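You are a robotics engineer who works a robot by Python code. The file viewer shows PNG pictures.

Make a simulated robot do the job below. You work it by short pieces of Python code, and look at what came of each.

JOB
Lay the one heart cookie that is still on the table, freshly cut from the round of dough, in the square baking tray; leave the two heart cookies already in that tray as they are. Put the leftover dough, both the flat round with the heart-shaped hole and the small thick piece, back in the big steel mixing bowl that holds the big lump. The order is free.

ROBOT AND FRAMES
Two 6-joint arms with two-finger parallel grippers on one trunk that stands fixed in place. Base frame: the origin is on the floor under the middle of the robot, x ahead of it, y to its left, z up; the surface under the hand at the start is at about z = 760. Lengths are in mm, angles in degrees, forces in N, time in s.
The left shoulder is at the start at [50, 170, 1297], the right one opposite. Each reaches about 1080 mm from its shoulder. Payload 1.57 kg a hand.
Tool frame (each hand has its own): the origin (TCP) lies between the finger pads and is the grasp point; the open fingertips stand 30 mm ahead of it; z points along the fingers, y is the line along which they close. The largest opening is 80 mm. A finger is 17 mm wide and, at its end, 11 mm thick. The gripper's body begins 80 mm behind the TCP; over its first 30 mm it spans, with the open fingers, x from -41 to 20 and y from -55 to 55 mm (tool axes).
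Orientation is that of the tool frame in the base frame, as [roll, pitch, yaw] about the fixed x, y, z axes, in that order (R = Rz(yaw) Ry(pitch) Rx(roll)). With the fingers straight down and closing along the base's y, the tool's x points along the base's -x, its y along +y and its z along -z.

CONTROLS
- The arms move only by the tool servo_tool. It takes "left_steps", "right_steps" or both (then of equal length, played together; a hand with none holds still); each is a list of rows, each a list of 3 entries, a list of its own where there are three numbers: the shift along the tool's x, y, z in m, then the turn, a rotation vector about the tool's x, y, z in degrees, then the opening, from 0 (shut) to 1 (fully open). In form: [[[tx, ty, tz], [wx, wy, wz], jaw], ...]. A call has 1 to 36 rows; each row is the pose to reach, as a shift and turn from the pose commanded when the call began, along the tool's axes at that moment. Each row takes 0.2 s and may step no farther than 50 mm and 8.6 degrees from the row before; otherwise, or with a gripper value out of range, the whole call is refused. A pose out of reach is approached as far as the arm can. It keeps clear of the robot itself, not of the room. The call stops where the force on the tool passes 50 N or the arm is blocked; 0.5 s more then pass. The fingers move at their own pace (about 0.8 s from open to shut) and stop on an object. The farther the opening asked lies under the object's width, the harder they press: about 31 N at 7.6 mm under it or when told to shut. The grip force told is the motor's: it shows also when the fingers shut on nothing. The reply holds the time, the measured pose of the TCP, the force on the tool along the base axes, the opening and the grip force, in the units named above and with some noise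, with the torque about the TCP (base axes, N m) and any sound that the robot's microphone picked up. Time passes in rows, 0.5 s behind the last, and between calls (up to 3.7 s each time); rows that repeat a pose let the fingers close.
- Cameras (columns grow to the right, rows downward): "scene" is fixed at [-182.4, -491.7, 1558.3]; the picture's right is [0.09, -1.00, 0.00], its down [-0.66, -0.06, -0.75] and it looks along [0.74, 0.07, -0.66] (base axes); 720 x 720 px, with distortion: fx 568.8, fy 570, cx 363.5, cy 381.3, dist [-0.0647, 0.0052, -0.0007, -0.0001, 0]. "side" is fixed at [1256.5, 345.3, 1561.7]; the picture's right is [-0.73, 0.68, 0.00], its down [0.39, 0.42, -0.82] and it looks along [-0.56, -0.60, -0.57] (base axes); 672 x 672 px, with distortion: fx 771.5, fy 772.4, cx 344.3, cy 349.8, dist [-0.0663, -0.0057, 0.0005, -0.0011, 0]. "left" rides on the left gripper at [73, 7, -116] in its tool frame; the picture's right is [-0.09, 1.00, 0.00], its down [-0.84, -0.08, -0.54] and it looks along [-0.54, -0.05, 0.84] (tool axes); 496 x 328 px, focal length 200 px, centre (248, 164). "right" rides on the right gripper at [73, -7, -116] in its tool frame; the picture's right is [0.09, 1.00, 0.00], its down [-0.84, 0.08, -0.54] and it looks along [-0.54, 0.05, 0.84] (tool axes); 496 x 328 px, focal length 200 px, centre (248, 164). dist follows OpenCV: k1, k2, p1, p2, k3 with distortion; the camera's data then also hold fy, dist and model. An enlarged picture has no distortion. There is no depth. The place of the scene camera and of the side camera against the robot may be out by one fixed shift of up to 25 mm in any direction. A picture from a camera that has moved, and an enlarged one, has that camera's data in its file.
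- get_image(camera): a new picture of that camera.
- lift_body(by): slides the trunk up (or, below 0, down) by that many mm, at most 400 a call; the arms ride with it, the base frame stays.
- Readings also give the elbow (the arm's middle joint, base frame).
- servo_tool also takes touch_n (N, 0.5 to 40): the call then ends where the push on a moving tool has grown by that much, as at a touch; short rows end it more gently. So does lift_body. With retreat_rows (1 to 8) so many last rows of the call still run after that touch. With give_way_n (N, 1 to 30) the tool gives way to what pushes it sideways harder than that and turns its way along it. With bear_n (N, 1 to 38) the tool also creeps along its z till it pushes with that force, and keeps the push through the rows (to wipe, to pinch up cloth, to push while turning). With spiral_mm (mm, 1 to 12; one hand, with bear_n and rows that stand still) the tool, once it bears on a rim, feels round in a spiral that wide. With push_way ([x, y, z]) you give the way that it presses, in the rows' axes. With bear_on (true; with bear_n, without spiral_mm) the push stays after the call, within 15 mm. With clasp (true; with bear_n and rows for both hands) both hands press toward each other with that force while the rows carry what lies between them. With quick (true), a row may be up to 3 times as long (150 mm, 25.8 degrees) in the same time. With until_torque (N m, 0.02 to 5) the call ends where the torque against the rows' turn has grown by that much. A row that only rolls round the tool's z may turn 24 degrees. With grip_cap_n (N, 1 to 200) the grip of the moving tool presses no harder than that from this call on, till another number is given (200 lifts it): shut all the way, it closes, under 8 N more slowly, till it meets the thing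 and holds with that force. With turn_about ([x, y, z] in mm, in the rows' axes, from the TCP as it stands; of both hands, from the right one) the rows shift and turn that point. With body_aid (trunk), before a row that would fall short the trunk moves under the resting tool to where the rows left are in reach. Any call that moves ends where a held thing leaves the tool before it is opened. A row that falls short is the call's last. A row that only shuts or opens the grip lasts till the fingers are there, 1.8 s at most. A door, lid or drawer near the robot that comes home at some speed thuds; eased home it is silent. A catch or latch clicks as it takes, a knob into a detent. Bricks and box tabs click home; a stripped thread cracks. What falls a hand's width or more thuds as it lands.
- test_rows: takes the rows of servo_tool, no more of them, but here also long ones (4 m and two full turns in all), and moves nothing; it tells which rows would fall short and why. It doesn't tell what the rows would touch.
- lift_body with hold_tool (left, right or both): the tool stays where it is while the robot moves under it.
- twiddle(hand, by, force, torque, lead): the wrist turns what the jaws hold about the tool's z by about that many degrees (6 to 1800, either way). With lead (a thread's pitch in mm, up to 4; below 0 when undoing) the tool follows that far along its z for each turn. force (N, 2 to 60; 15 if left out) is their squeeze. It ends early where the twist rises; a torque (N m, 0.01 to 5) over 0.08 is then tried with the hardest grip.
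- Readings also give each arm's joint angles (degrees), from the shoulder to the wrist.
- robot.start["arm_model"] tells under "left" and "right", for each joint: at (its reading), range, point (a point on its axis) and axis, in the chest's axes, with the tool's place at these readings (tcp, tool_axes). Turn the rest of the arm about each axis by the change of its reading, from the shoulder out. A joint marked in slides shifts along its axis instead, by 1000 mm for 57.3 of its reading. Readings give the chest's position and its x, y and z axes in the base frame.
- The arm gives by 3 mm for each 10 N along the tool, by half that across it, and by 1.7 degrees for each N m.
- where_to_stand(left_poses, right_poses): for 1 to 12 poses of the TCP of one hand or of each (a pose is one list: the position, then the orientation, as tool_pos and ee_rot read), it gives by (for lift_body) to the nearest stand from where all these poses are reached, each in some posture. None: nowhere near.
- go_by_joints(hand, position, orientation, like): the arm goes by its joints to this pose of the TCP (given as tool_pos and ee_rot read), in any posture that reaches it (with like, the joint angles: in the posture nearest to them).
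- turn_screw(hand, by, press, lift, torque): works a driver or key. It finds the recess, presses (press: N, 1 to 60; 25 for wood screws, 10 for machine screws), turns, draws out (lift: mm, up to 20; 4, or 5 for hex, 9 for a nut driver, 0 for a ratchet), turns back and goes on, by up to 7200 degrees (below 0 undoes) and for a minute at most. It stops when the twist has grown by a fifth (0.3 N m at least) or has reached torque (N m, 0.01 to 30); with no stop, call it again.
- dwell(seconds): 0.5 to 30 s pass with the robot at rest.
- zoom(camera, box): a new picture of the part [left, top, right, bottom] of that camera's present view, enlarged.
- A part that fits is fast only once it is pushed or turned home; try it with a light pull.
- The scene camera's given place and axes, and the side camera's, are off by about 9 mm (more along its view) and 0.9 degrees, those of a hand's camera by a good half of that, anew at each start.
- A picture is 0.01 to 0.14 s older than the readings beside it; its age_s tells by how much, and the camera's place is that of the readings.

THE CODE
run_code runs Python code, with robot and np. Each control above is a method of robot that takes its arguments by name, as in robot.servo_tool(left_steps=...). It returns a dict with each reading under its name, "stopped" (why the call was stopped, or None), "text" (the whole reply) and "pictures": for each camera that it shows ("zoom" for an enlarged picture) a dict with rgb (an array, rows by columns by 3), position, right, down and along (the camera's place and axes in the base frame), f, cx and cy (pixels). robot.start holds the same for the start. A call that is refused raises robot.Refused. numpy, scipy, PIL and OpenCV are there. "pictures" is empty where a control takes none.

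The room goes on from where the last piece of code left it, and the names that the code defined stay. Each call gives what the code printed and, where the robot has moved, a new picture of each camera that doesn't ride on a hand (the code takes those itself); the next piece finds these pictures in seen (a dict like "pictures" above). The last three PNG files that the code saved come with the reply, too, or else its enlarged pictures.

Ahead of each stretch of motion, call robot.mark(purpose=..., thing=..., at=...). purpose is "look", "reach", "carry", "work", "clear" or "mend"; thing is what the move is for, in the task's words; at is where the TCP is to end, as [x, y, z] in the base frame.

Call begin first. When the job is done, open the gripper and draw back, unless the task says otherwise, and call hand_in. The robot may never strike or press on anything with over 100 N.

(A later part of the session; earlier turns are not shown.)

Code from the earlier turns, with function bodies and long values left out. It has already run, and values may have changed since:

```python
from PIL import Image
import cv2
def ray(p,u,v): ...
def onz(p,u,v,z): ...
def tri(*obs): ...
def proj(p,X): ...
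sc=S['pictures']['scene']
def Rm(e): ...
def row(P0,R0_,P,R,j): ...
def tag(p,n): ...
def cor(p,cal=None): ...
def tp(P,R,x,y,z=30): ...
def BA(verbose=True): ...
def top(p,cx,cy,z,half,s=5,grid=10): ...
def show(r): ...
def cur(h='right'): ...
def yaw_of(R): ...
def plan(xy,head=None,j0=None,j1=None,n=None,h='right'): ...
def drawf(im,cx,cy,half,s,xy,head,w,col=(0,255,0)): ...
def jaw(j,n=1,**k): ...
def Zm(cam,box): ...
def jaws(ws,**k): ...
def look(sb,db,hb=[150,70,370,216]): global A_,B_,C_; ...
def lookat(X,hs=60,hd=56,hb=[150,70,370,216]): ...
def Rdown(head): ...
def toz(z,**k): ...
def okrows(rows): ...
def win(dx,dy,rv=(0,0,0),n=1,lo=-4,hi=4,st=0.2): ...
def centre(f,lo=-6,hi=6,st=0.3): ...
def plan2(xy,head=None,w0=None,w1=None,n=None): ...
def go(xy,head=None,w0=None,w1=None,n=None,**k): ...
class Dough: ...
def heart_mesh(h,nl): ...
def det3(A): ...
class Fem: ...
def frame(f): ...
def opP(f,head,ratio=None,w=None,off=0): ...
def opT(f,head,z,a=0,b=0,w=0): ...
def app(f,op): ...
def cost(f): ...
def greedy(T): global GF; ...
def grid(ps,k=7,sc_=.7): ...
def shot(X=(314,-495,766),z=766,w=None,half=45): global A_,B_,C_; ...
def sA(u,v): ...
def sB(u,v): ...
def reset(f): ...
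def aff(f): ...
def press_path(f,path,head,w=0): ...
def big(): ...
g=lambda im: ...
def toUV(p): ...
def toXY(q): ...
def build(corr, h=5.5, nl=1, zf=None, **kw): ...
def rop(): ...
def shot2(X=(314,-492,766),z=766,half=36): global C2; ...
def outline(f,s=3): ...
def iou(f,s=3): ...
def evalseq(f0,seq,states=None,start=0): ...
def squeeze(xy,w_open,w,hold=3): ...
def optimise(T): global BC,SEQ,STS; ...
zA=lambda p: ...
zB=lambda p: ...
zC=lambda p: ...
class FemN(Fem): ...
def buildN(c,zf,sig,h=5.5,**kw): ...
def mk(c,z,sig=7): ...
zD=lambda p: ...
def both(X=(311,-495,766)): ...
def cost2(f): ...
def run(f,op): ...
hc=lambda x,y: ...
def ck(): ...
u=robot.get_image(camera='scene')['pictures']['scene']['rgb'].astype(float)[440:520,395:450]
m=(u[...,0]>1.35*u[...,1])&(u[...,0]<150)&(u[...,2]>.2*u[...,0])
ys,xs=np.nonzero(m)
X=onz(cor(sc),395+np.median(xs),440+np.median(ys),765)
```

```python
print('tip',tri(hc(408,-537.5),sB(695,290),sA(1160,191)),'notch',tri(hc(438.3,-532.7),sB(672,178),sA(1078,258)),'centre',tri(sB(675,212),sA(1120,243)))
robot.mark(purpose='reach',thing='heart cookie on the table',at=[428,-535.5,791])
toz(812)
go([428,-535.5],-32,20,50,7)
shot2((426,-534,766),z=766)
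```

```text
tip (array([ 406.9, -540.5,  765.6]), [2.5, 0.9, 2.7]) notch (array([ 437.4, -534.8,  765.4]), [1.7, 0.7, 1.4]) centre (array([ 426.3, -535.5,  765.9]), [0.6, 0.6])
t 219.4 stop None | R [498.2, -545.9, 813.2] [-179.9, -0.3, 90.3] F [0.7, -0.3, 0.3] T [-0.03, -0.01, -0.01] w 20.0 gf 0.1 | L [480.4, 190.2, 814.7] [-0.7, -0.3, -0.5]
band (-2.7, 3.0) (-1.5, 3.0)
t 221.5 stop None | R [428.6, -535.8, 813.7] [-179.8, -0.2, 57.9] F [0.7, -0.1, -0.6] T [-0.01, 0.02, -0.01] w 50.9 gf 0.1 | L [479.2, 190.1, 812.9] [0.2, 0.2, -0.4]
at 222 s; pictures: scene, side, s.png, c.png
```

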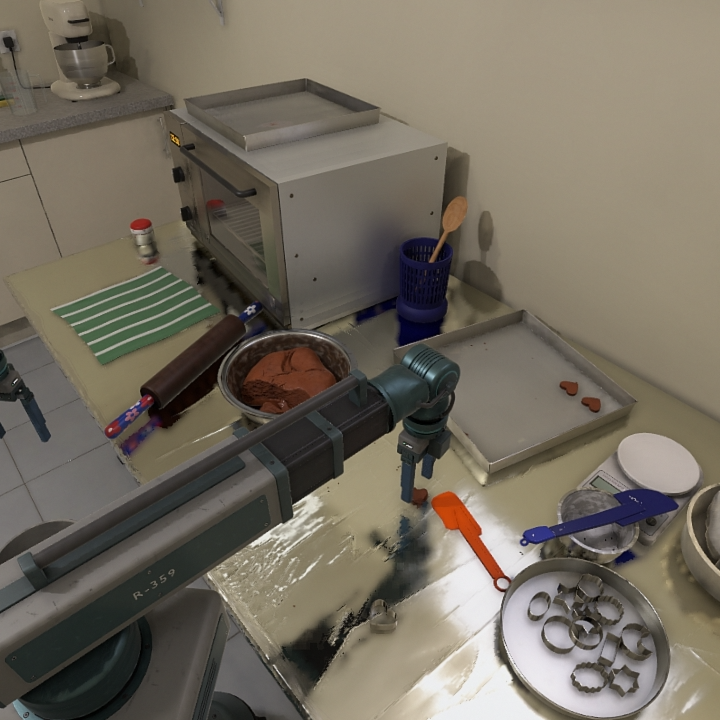

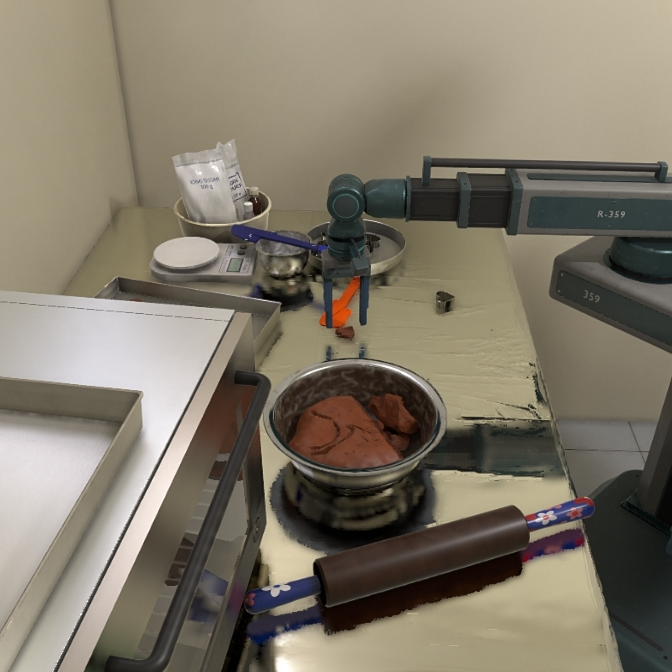

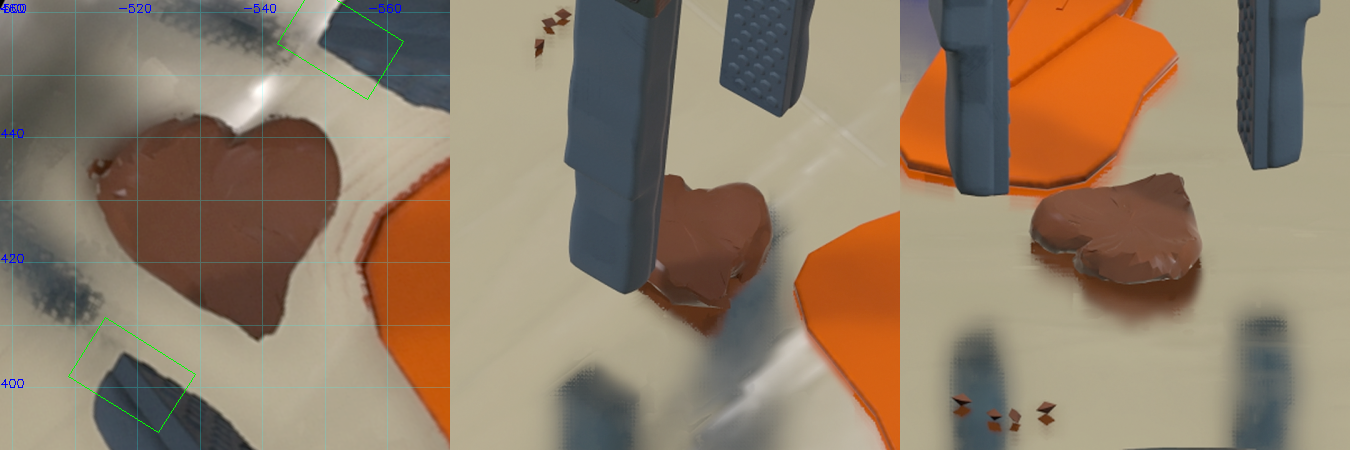

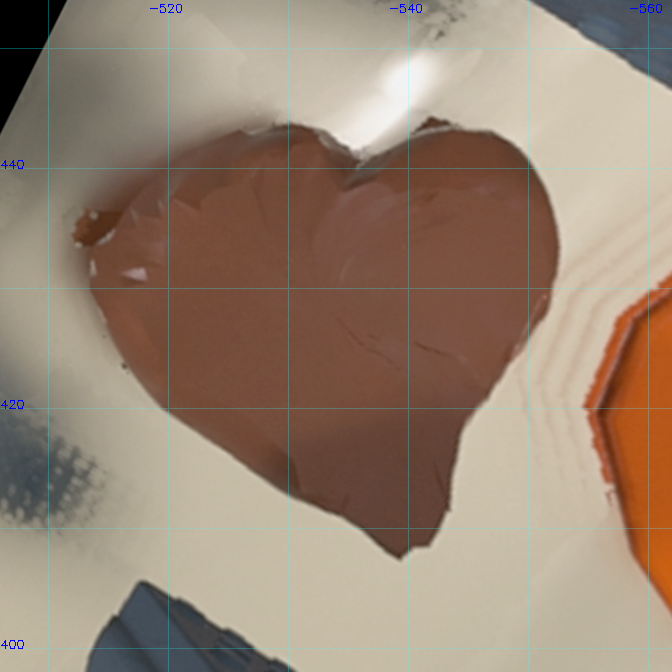

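```python
pics=[]
def ck():
    im=robot.get_image(camera='right')['pictures']['right']['rgb'];pics.append(cv2.resize(im[80:200,180:310],None,fx=2.2,fy=2.2,interpolation=cv2.INTER_CUBIC))
    a=im[90:185,205:280].astype(float);m=(a[...,0]>1.3*a[...,1])&(a[...,0]>35)&(a[...,2]>.3*a[...,0]);ys,xs=np.nonzero(m)
    o=np.array([xs.mean(),ys.mean(),len(xs)]) if len(xs) else np.zeros(3);print('cookie px',o);return o
r=toz(791.3,touch_n=3)
if r['stopped'] is None and r['right_tool_pos'][2]>792.1: r=toz(791.2,touch_n=3)
zg_=cur()[0][2]
robot.mark(purpose='carry',thing='heart cookie, to the square baking tray',at=[604,-684,793])
jaws([38,27.8],grip_cap_n=7);k0=ck();zg_=cur()[0][2]
r=toz(838);k1=ck()
if r['right_tool_pos'][2]>834 and np.abs(k1-k0)[:2].max()<4 and k1[2]>.8*k0[2]:
    go([604,-684],None,27.8,27.8,9);k2=ck()
    if k2[2]>.5*k0[2]:
        toz(804);ck()
        toz(zg_+2,touch_n=3);ck()
P,R=cur();shot((P[0],P[1],767),z=767,half=36)
Image.fromarray(g(np.hstack(pics))).save('c.png')
```

```text
t 224.0 stop the force on the tool changed by as much as was asked; the commanded pose is now the measured one | R [428.4, -533.6, 790.1] [-179.8, -0.2, 57.9] F [0.5, 0.2, 1.1] T [0.02, 0.0, -0.01] w 50.9 gf 0.0 | L [478.9, 190.6, 790.7] [-0.2, -0.4, 0.5]
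t 226.1 stop None | R [428.3, -534.0, 790.1] [180.0, -0.3, 57.9] F [0.7, 0.1, 0.2] T [-0.03, -0.03, -0.03] w 27.0 gf 0.4 | L [478.9, 190.6, 790.7] [-0.5, -0.2, -0.6]
cookie px [  34.92   54.79 1221.  ]
t 227.3 stop None | R [428.5, -533.2, 838.4] [-179.9, -0.3, 57.9] F [-1.0, 0.4, 0.7] T [0.01, 0.0, -0.01] w 27.0 gf 0.2 | L [479.8, 191.8, 839.5] [-0.2, 0.8, -0.9]
cookie px [  35.06   54.84 1170.  ]
band (-2.7, 3.0) (-3.6, 1.2)
t 229.8 stop None | R [604.5, -685.3, 838.0] [-179.9, -0.3, 57.9] F [0.2, 0.8, 0.2] T [-0.02, 0.01, 0.01] w 27.0 gf 0.2 | L [480.1, 191.8, 839.4] [-0.2, -0.3, -0.1]
cookie px [  34.96   52.8  1090.  ]
t 230.8 stop None | R [604.4, -686.1, 803.1] [-179.9, -0.3, 57.9] F [-0.9, 0.7, 0.4] T [-0.01, 0.0, 0.01] w 27.0 gf 0.2 | L [479.4, 191.4, 805.5] [0.0, 0.6, 0.0]
cookie px [  35.03   52.6  1123.  ]
t 232.3 stop the force on the tool changed by as much as was asked; the commanded pose is now the measured one | R [603.3, -684.8, 794.4] [180.0, -0.3, 57.9] F [0.1, 0.5, -1.0] T [0.02, 0.01, -0.01] w 27.0 gf 0.3 | L [479.4, 190.5, 794.4] [0.2, 0.4, 0.3]
cookie px [  34.46   53.82 1137.  ]
at 232 s; pictures: scene, side, s.png, c.png
```

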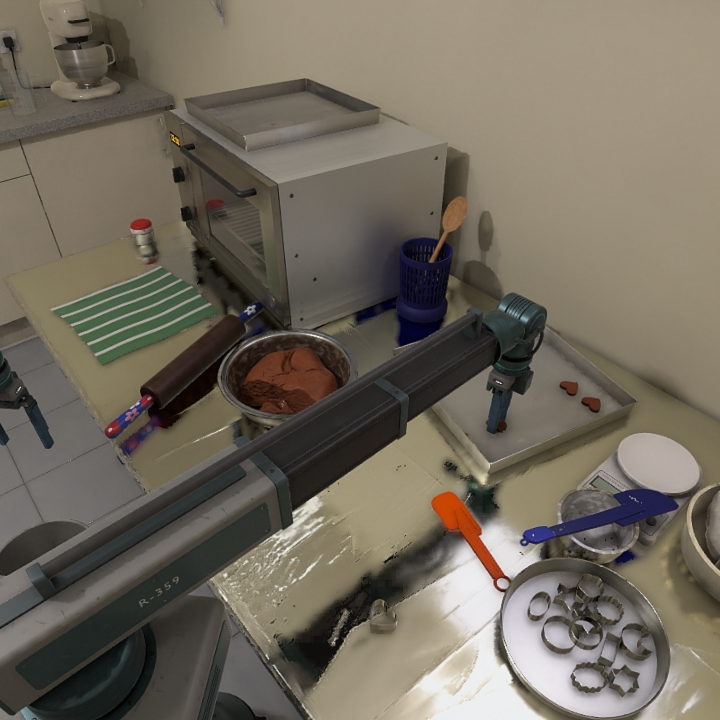

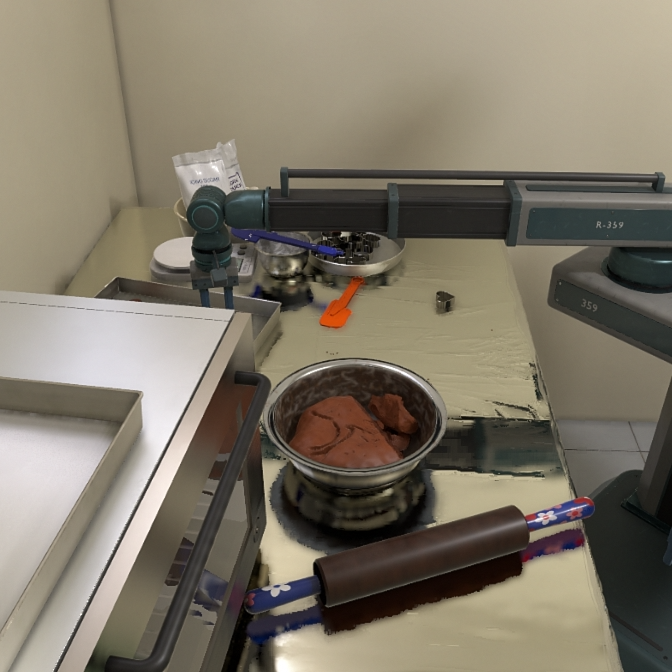

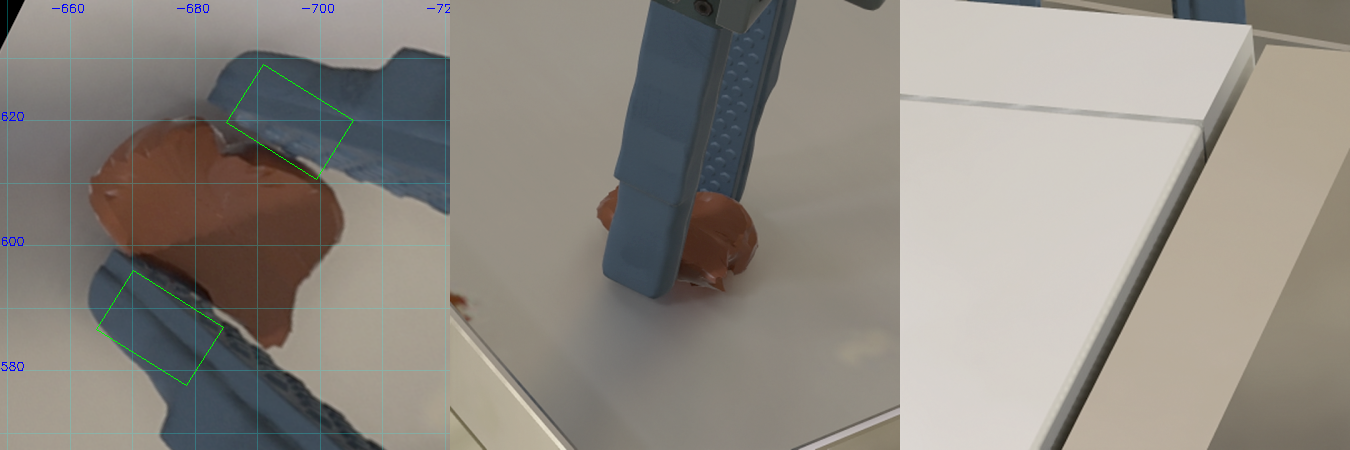

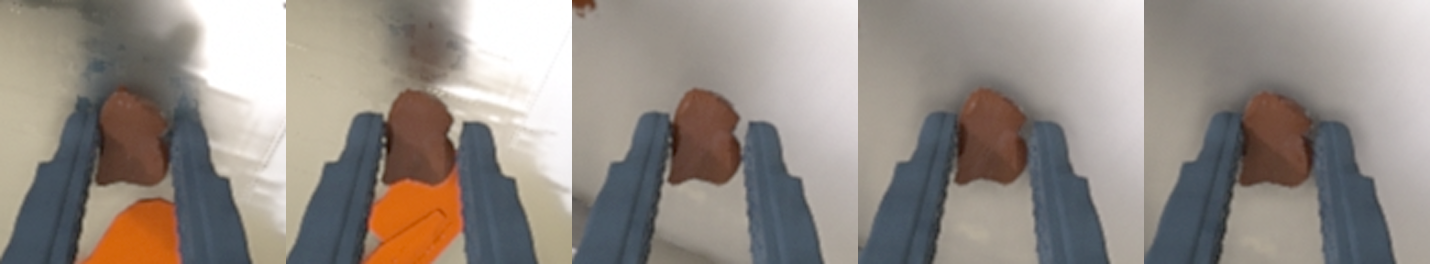

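```python
robot.mark(purpose='clear',thing='heart cookie in the tray',at=[603,-685,812])
jaws([62],grip_cap_n=200)
k=ck()
if abs(k[0]-35)<4: toz(812)
shot2((603,-684,768),z=769)
```

```text
t 233.9 stop None | R [603.8, -685.2, 794.5] [-179.9, -0.3, 57.9] F [0.1, 1.4, 0.9] T [-0.01, -0.02, -0.01] w 62.0 gf 0.1 | L [480.5, 190.3, 795.6] [-0.6, 0.4, 0.3]
cookie px [  34.14   54.05 1217.  ]
t 234.6 stop None | R [602.5, -684.8, 811.3] [-179.9, -0.3, 57.9] F [0.0, -0.4, 0.6] T [0.01, 0.0, -0.04] w 62.0 gf 0.1 | L [480.1, 191.7, 811.7] [0.3, -0.7, 0.4]
at 235 s; pictures: scene, side, s.png, c.png
```

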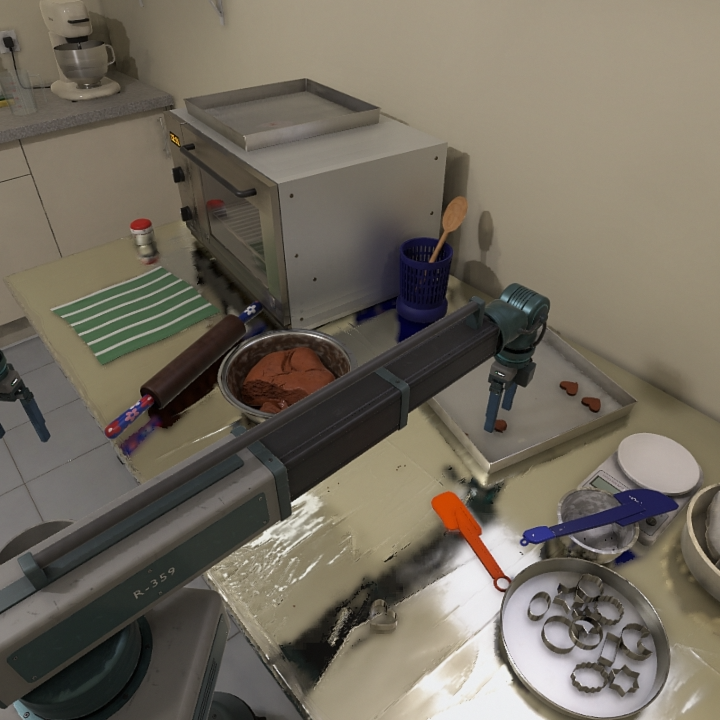

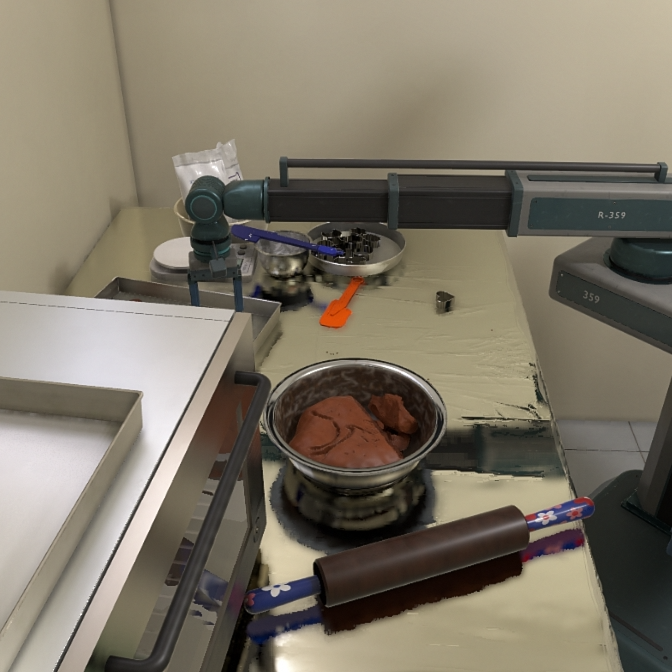

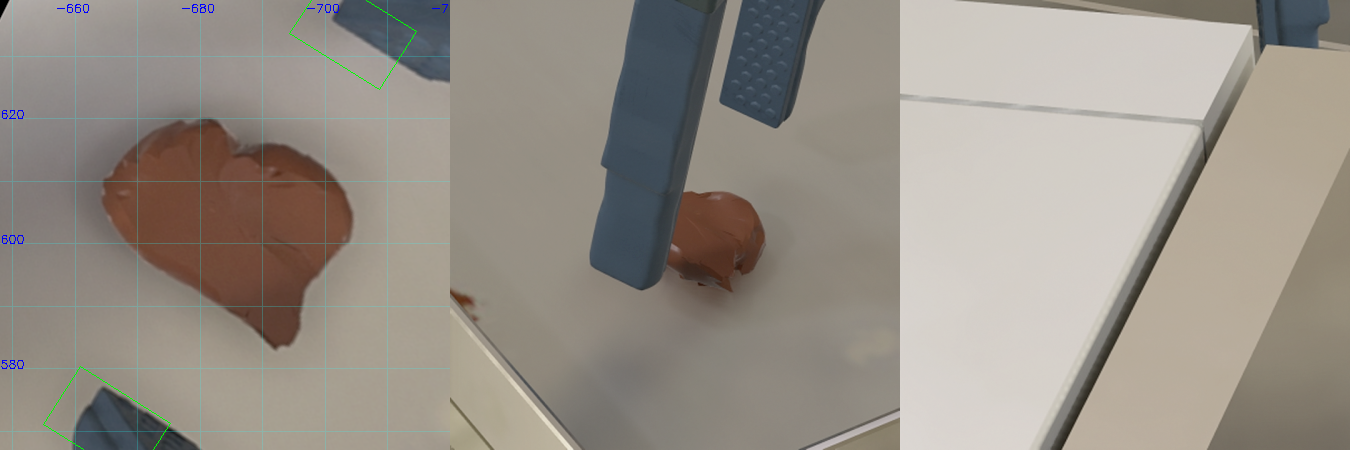

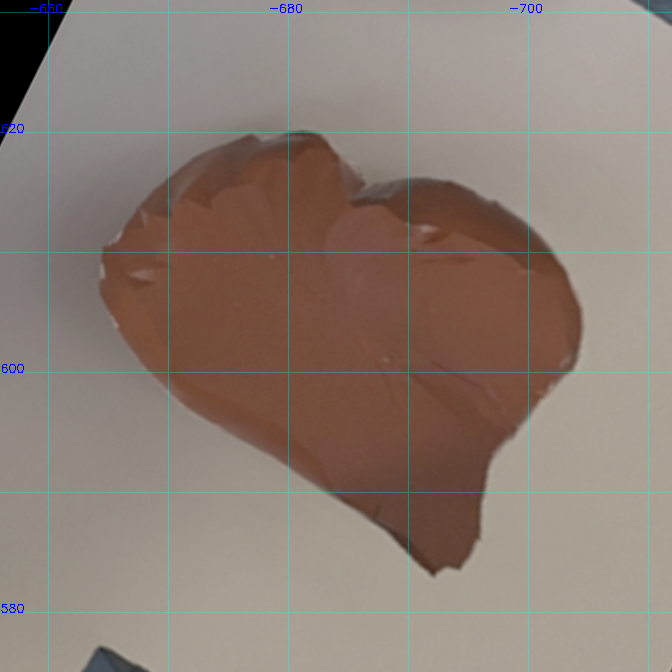

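```python
robot.mark(purpose='mend',thing='heart cookie in the tray: even out the grip mark',at=[602.5,-684,795])
go([602.5,-684],58,62,54)
r=toz(795,touch_n=3)
jaws([44,32.5,32.5,32.5],grip_cap_n=7)
jaws([62],grip_cap_n=200)
k=ck()
if abs(k[0]-36)<5: toz(812)
shot2((603,-684,768),z=769)
```

```text
band (-2.7, 3.0) (-2.1, 2.7)
t 238.8 stop None | R [602.7, -683.9, 811.4] [179.7, -0.3, 148.2] F [0.3, 0.3, -0.2] T [0.02, 0.01, 0.03] w 53.1 gf 0.2 | L [480.7, 190.4, 811.4] [-0.3, 0.2, -1.1]
t 240.2 stop None | R [603.4, -684.5, 795.1] [179.7, -0.3, 148.2] F [-0.2, 0.4, 0.8] T [-0.03, 0.01, -0.02] w 53.1 gf 0.0 | L [478.5, 191.0, 795.3] [-0.5, 0.3, 0.3]
t 242.6 stop None | R [603.7, -684.0, 795.3] [179.8, -0.1, 148.2] F [-0.3, 0.4, 0.5] T [-0.03, 0.0, 0.0] w 32.0 gf 0.3 | L [478.5, 191.0, 795.5] [0.3, 0.3, 0.0]
t 243.4 stop None | R [603.5, -684.7, 795.3] [179.8, -0.2, 148.2] F [-0.1, -0.4, 0.7] T [0.01, 0.02, 0.02] w 62.1 gf 0.0 | L [478.5, 191.0, 795.5] [0.8, -0.1, -0.8]
cookie px [  35.9    52.06 1146.  ]
t 244.3 stop None | R [603.4, -684.4, 812.1] [179.8, -0.2, 148.2] F [0.6, -0.8, 0.2] T [0.02, 0.05, 0.03] w 62.1 gf 0.1 | L [479.9, 190.5, 813.2] [-0.1, -0.1, 0.7]
at 244 s; pictures: scene, side, s.png, c.png
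```

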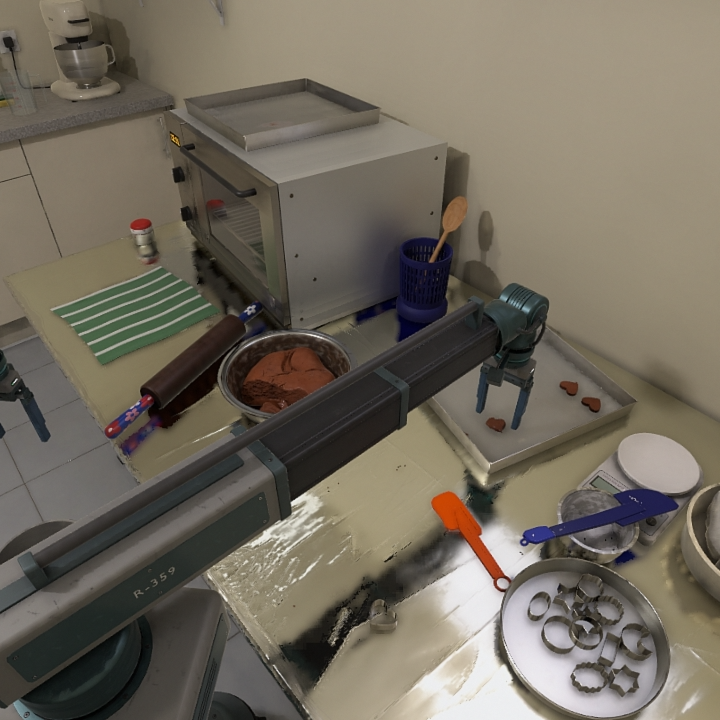

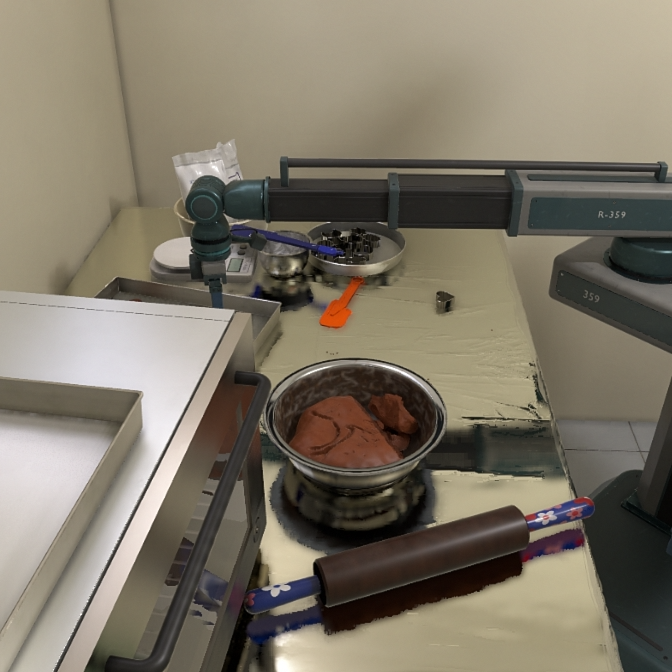

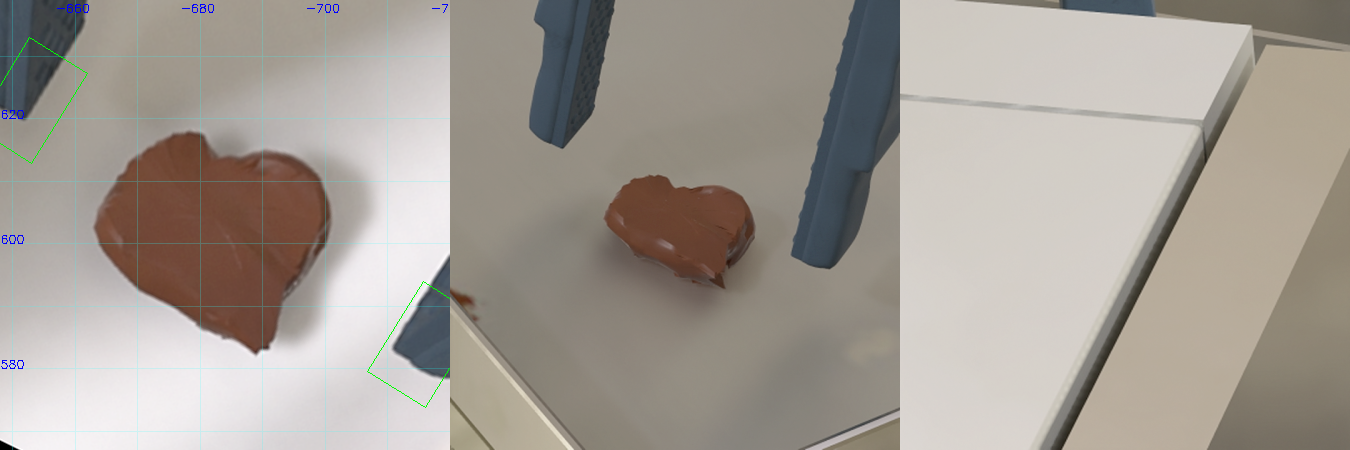

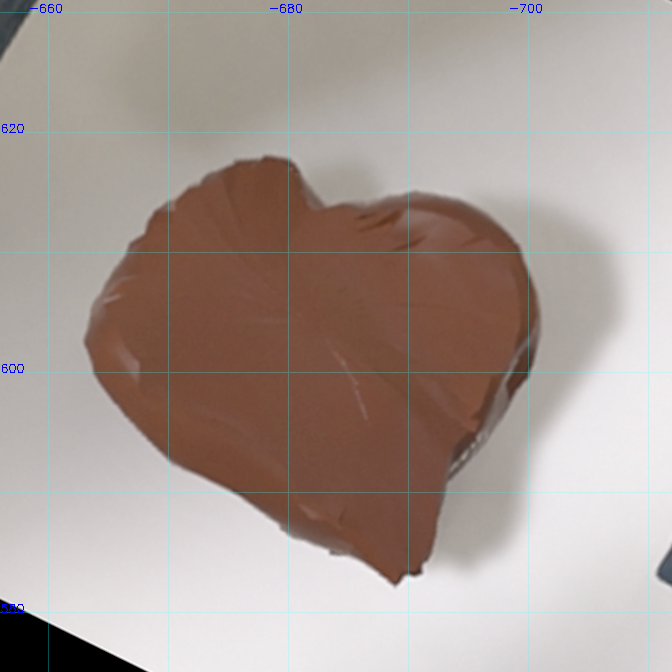

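```python
robot.mark(purpose='mend',thing='heart cookie in the tray: pat it level',at=[602,-684,800])
go([602,-684],66,2,2,4)
toz(800,touch_n=8)
if cur()[0][2]>801.3: toz(800,touch_n=8)
robot.mark(purpose='clear',thing='heart cookie in the tray',at=[602,-684,920])
toz(818)
shot2((603,-684,768),z=769)
```

```text
band (-2.7, 3.0) (-2.7, 2.7)
t 245.3 stop None | R [602.5, -684.8, 811.3] [179.5, 0.1, 155.7] F [-0.5, -0.3, 0.1] T [-0.01, 0.05, -0.04] w 1.5 gf 0.1 | L [479.8, 190.5, 813.2] [-0.1, -0.2, 0.4]
t 246.8 stop None | R [602.2, -683.9, 801.4] [179.6, 0.1, 155.7] F [0.4, 0.3, 1.0] T [0.01, -0.01, 0.01] w 1.5 gf 0.1 | L [480.5, 190.1, 802.5] [0.0, -0.2, -0.2]
t 247.6 stop None | R [602.1, -683.5, 799.8] [179.6, 0.1, 155.7] F [0.4, -0.4, 1.5] T [0.03, 0.02, 0.02] w 1.5 gf 0.4 | L [479.1, 191.4, 799.9] [-0.2, -0.8, -0.6]
t 248.4 stop None | R [602.4, -682.9, 819.1] [179.6, 0.0, 155.7] F [-0.2, 0.0, 0.2] T [0.03, -0.02, -0.02] w 1.5 gf 0.0 | L [479.8, 191.4, 819.0] [0.3, -0.5, 1.6]
at 248 s; pictures: scene, side, s.png, c.png
```

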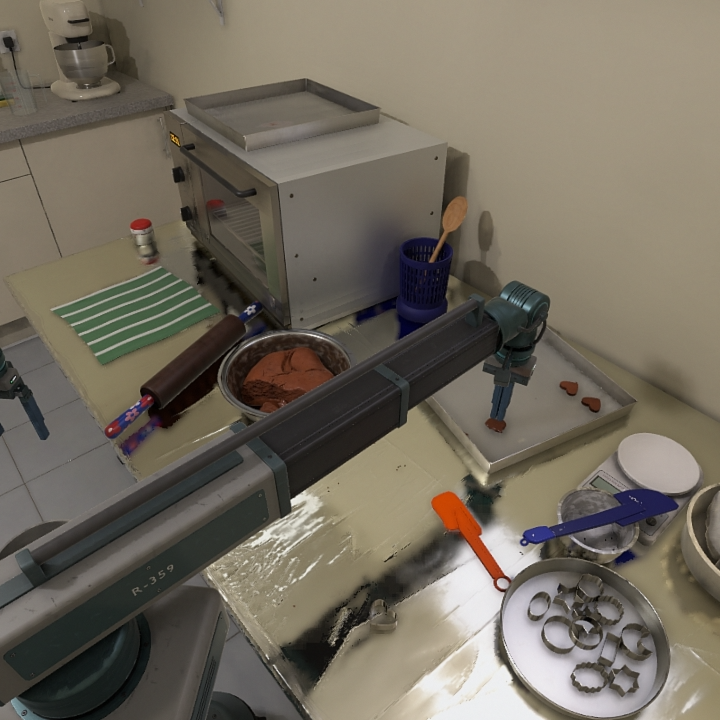

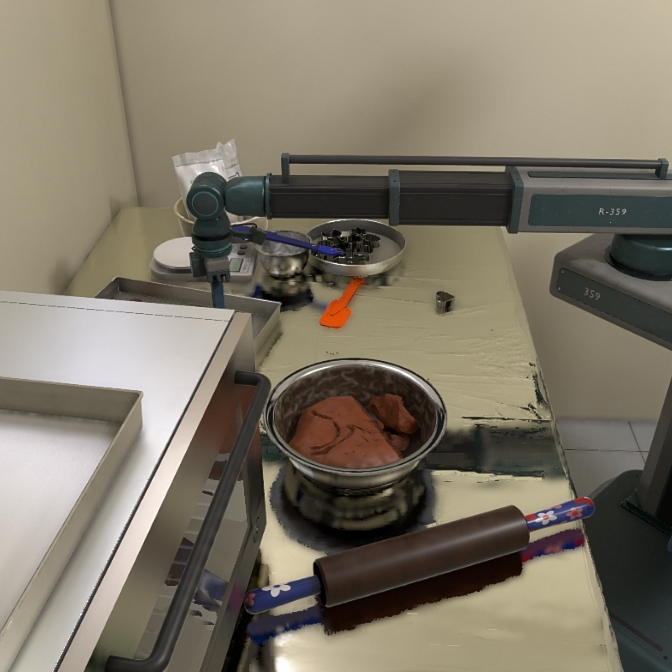

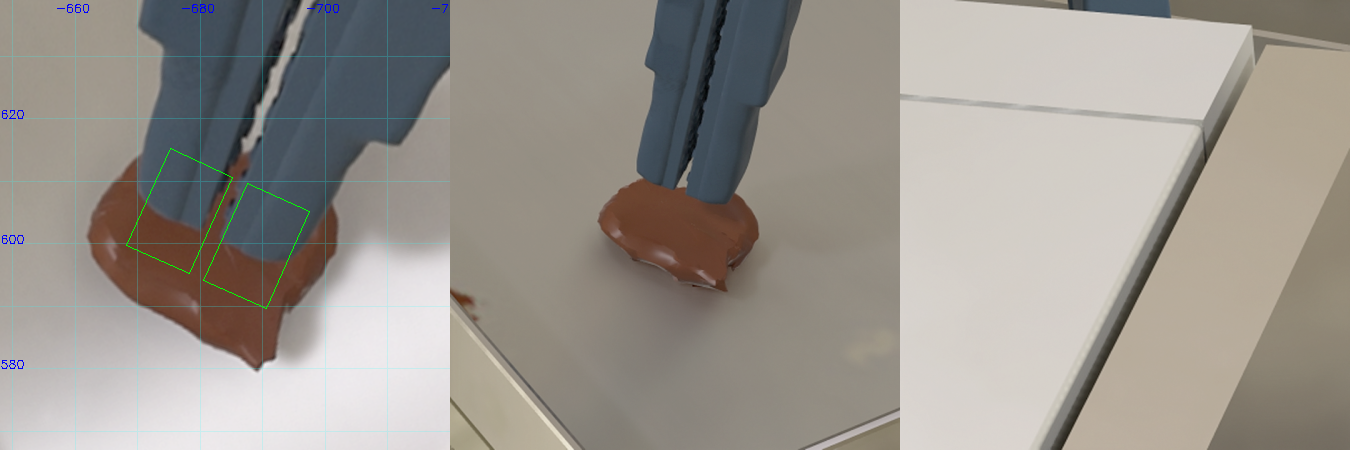

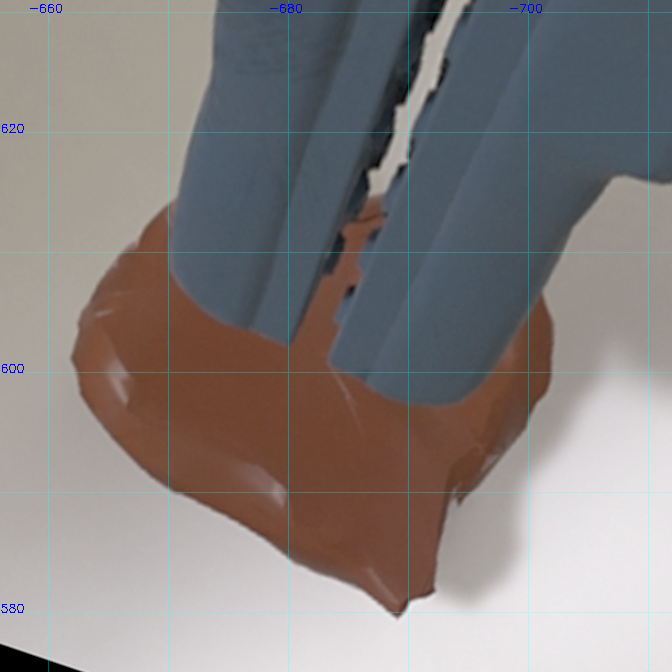

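```python
robot.mark(purpose='clear',thing='hand away from the tray',at=[560,-630,1070])
toz(1070)
go([560,-630],None,2,80,4)
b1=Zm('scene',[465,345,615,495]);a1=Zm('side',[255,330,455,530]);b2=Zm('scene',[466,396,526,456])
Image.fromarray(g(np.hstack([cv2.resize(p['rgb'],(450,450),interpolation=cv2.INTER_AREA) for p in (b1,b2,a1)]))).save('a.png')
now=robot.get_image(camera='scene')['pictures']['scene']['rgb']
Image.fromarray(cv2.addWeighted(now,.5,sc['rgb'],.5,0)[300:]).save('b.png')
for n_,p0,p1 in (('spatula ring',(496.5,585),(501.5,583)),('blade corner',(436,497),(431.5,501))):
    print(n_,onz(cor(sc),*p0,763),onz(cor(sc),*p1,763))
```

```text
t 251.5 stop None | R [602.5, -683.4, 1069.2] [179.6, 0.0, 155.7] F [-0.3, 0.0, -0.6] T [0.03, 0.02, 0.0] w 1.5 gf 0.1 | L [480.6, 191.0, 1069.5] [0.4, -0.1, -0.1]
band (-2.7, 3.0) (-1.5, 3.3)
t 252.7 stop None | R [560.6, -630.5, 1068.4] [179.6, 0.0, 155.7] F [0.4, 0.0, 0.5] T [-0.02, 0.03, 0.04] w 80.0 gf 0.0 | L [480.6, 191.7, 1068.7] [-0.4, -0.3, 0.1]
spatula ring [ 270.32 -655.88  763.  ] [ 274.12 -663.62  763.  ]
blade corner [ 426.02 -568.07  763.  ] [ 417.11 -560.44  763.  ]
at 253 s; pictures: scene, side, a.png, b.png
```

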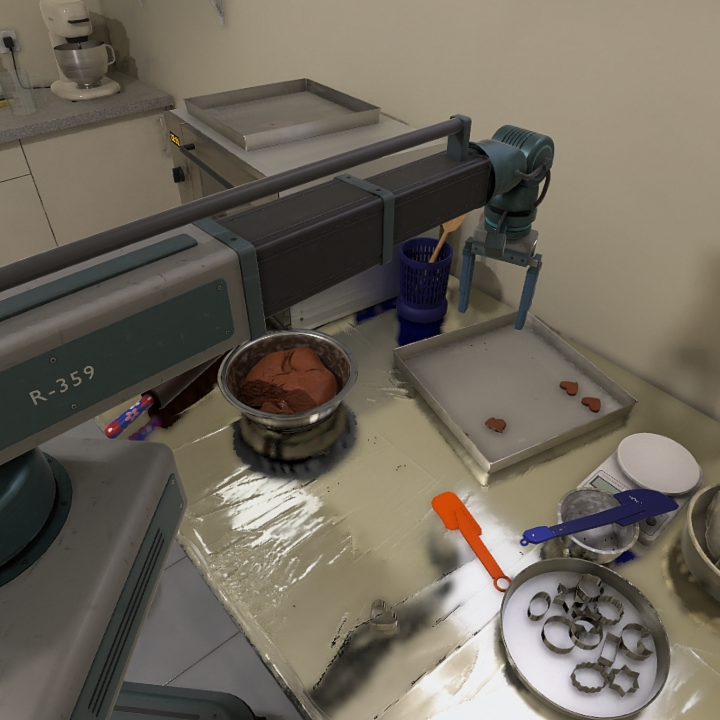

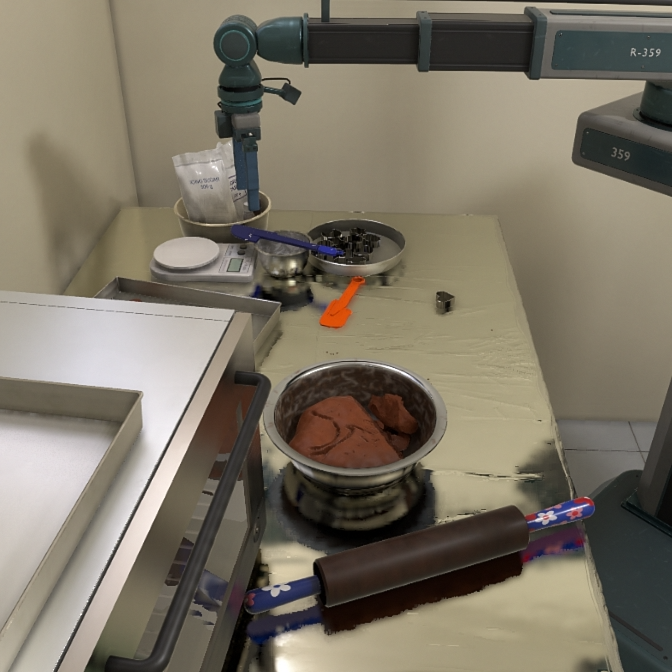

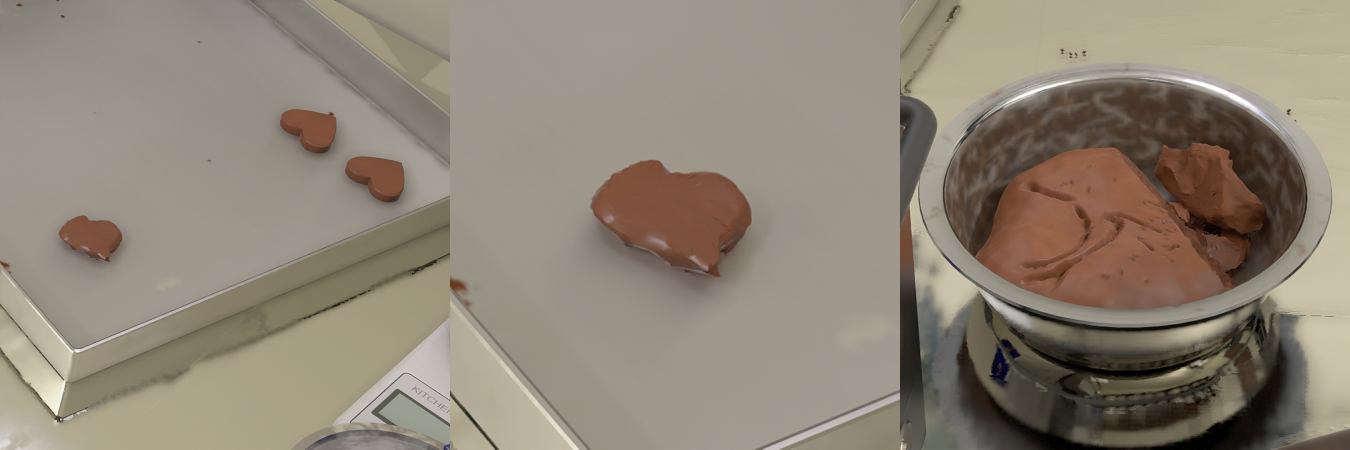

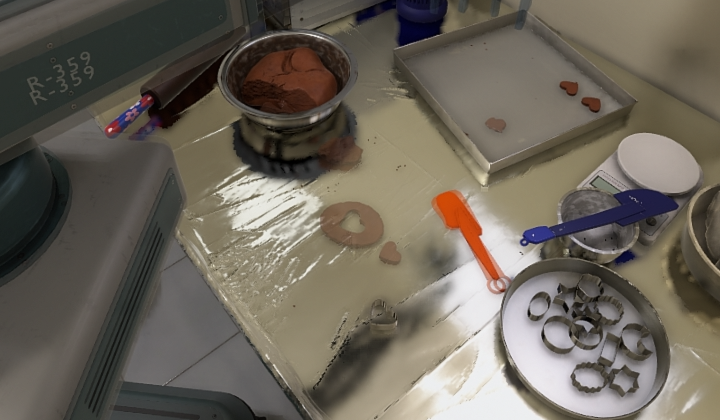

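Request:
hand_in()

```text
Handed in.
```

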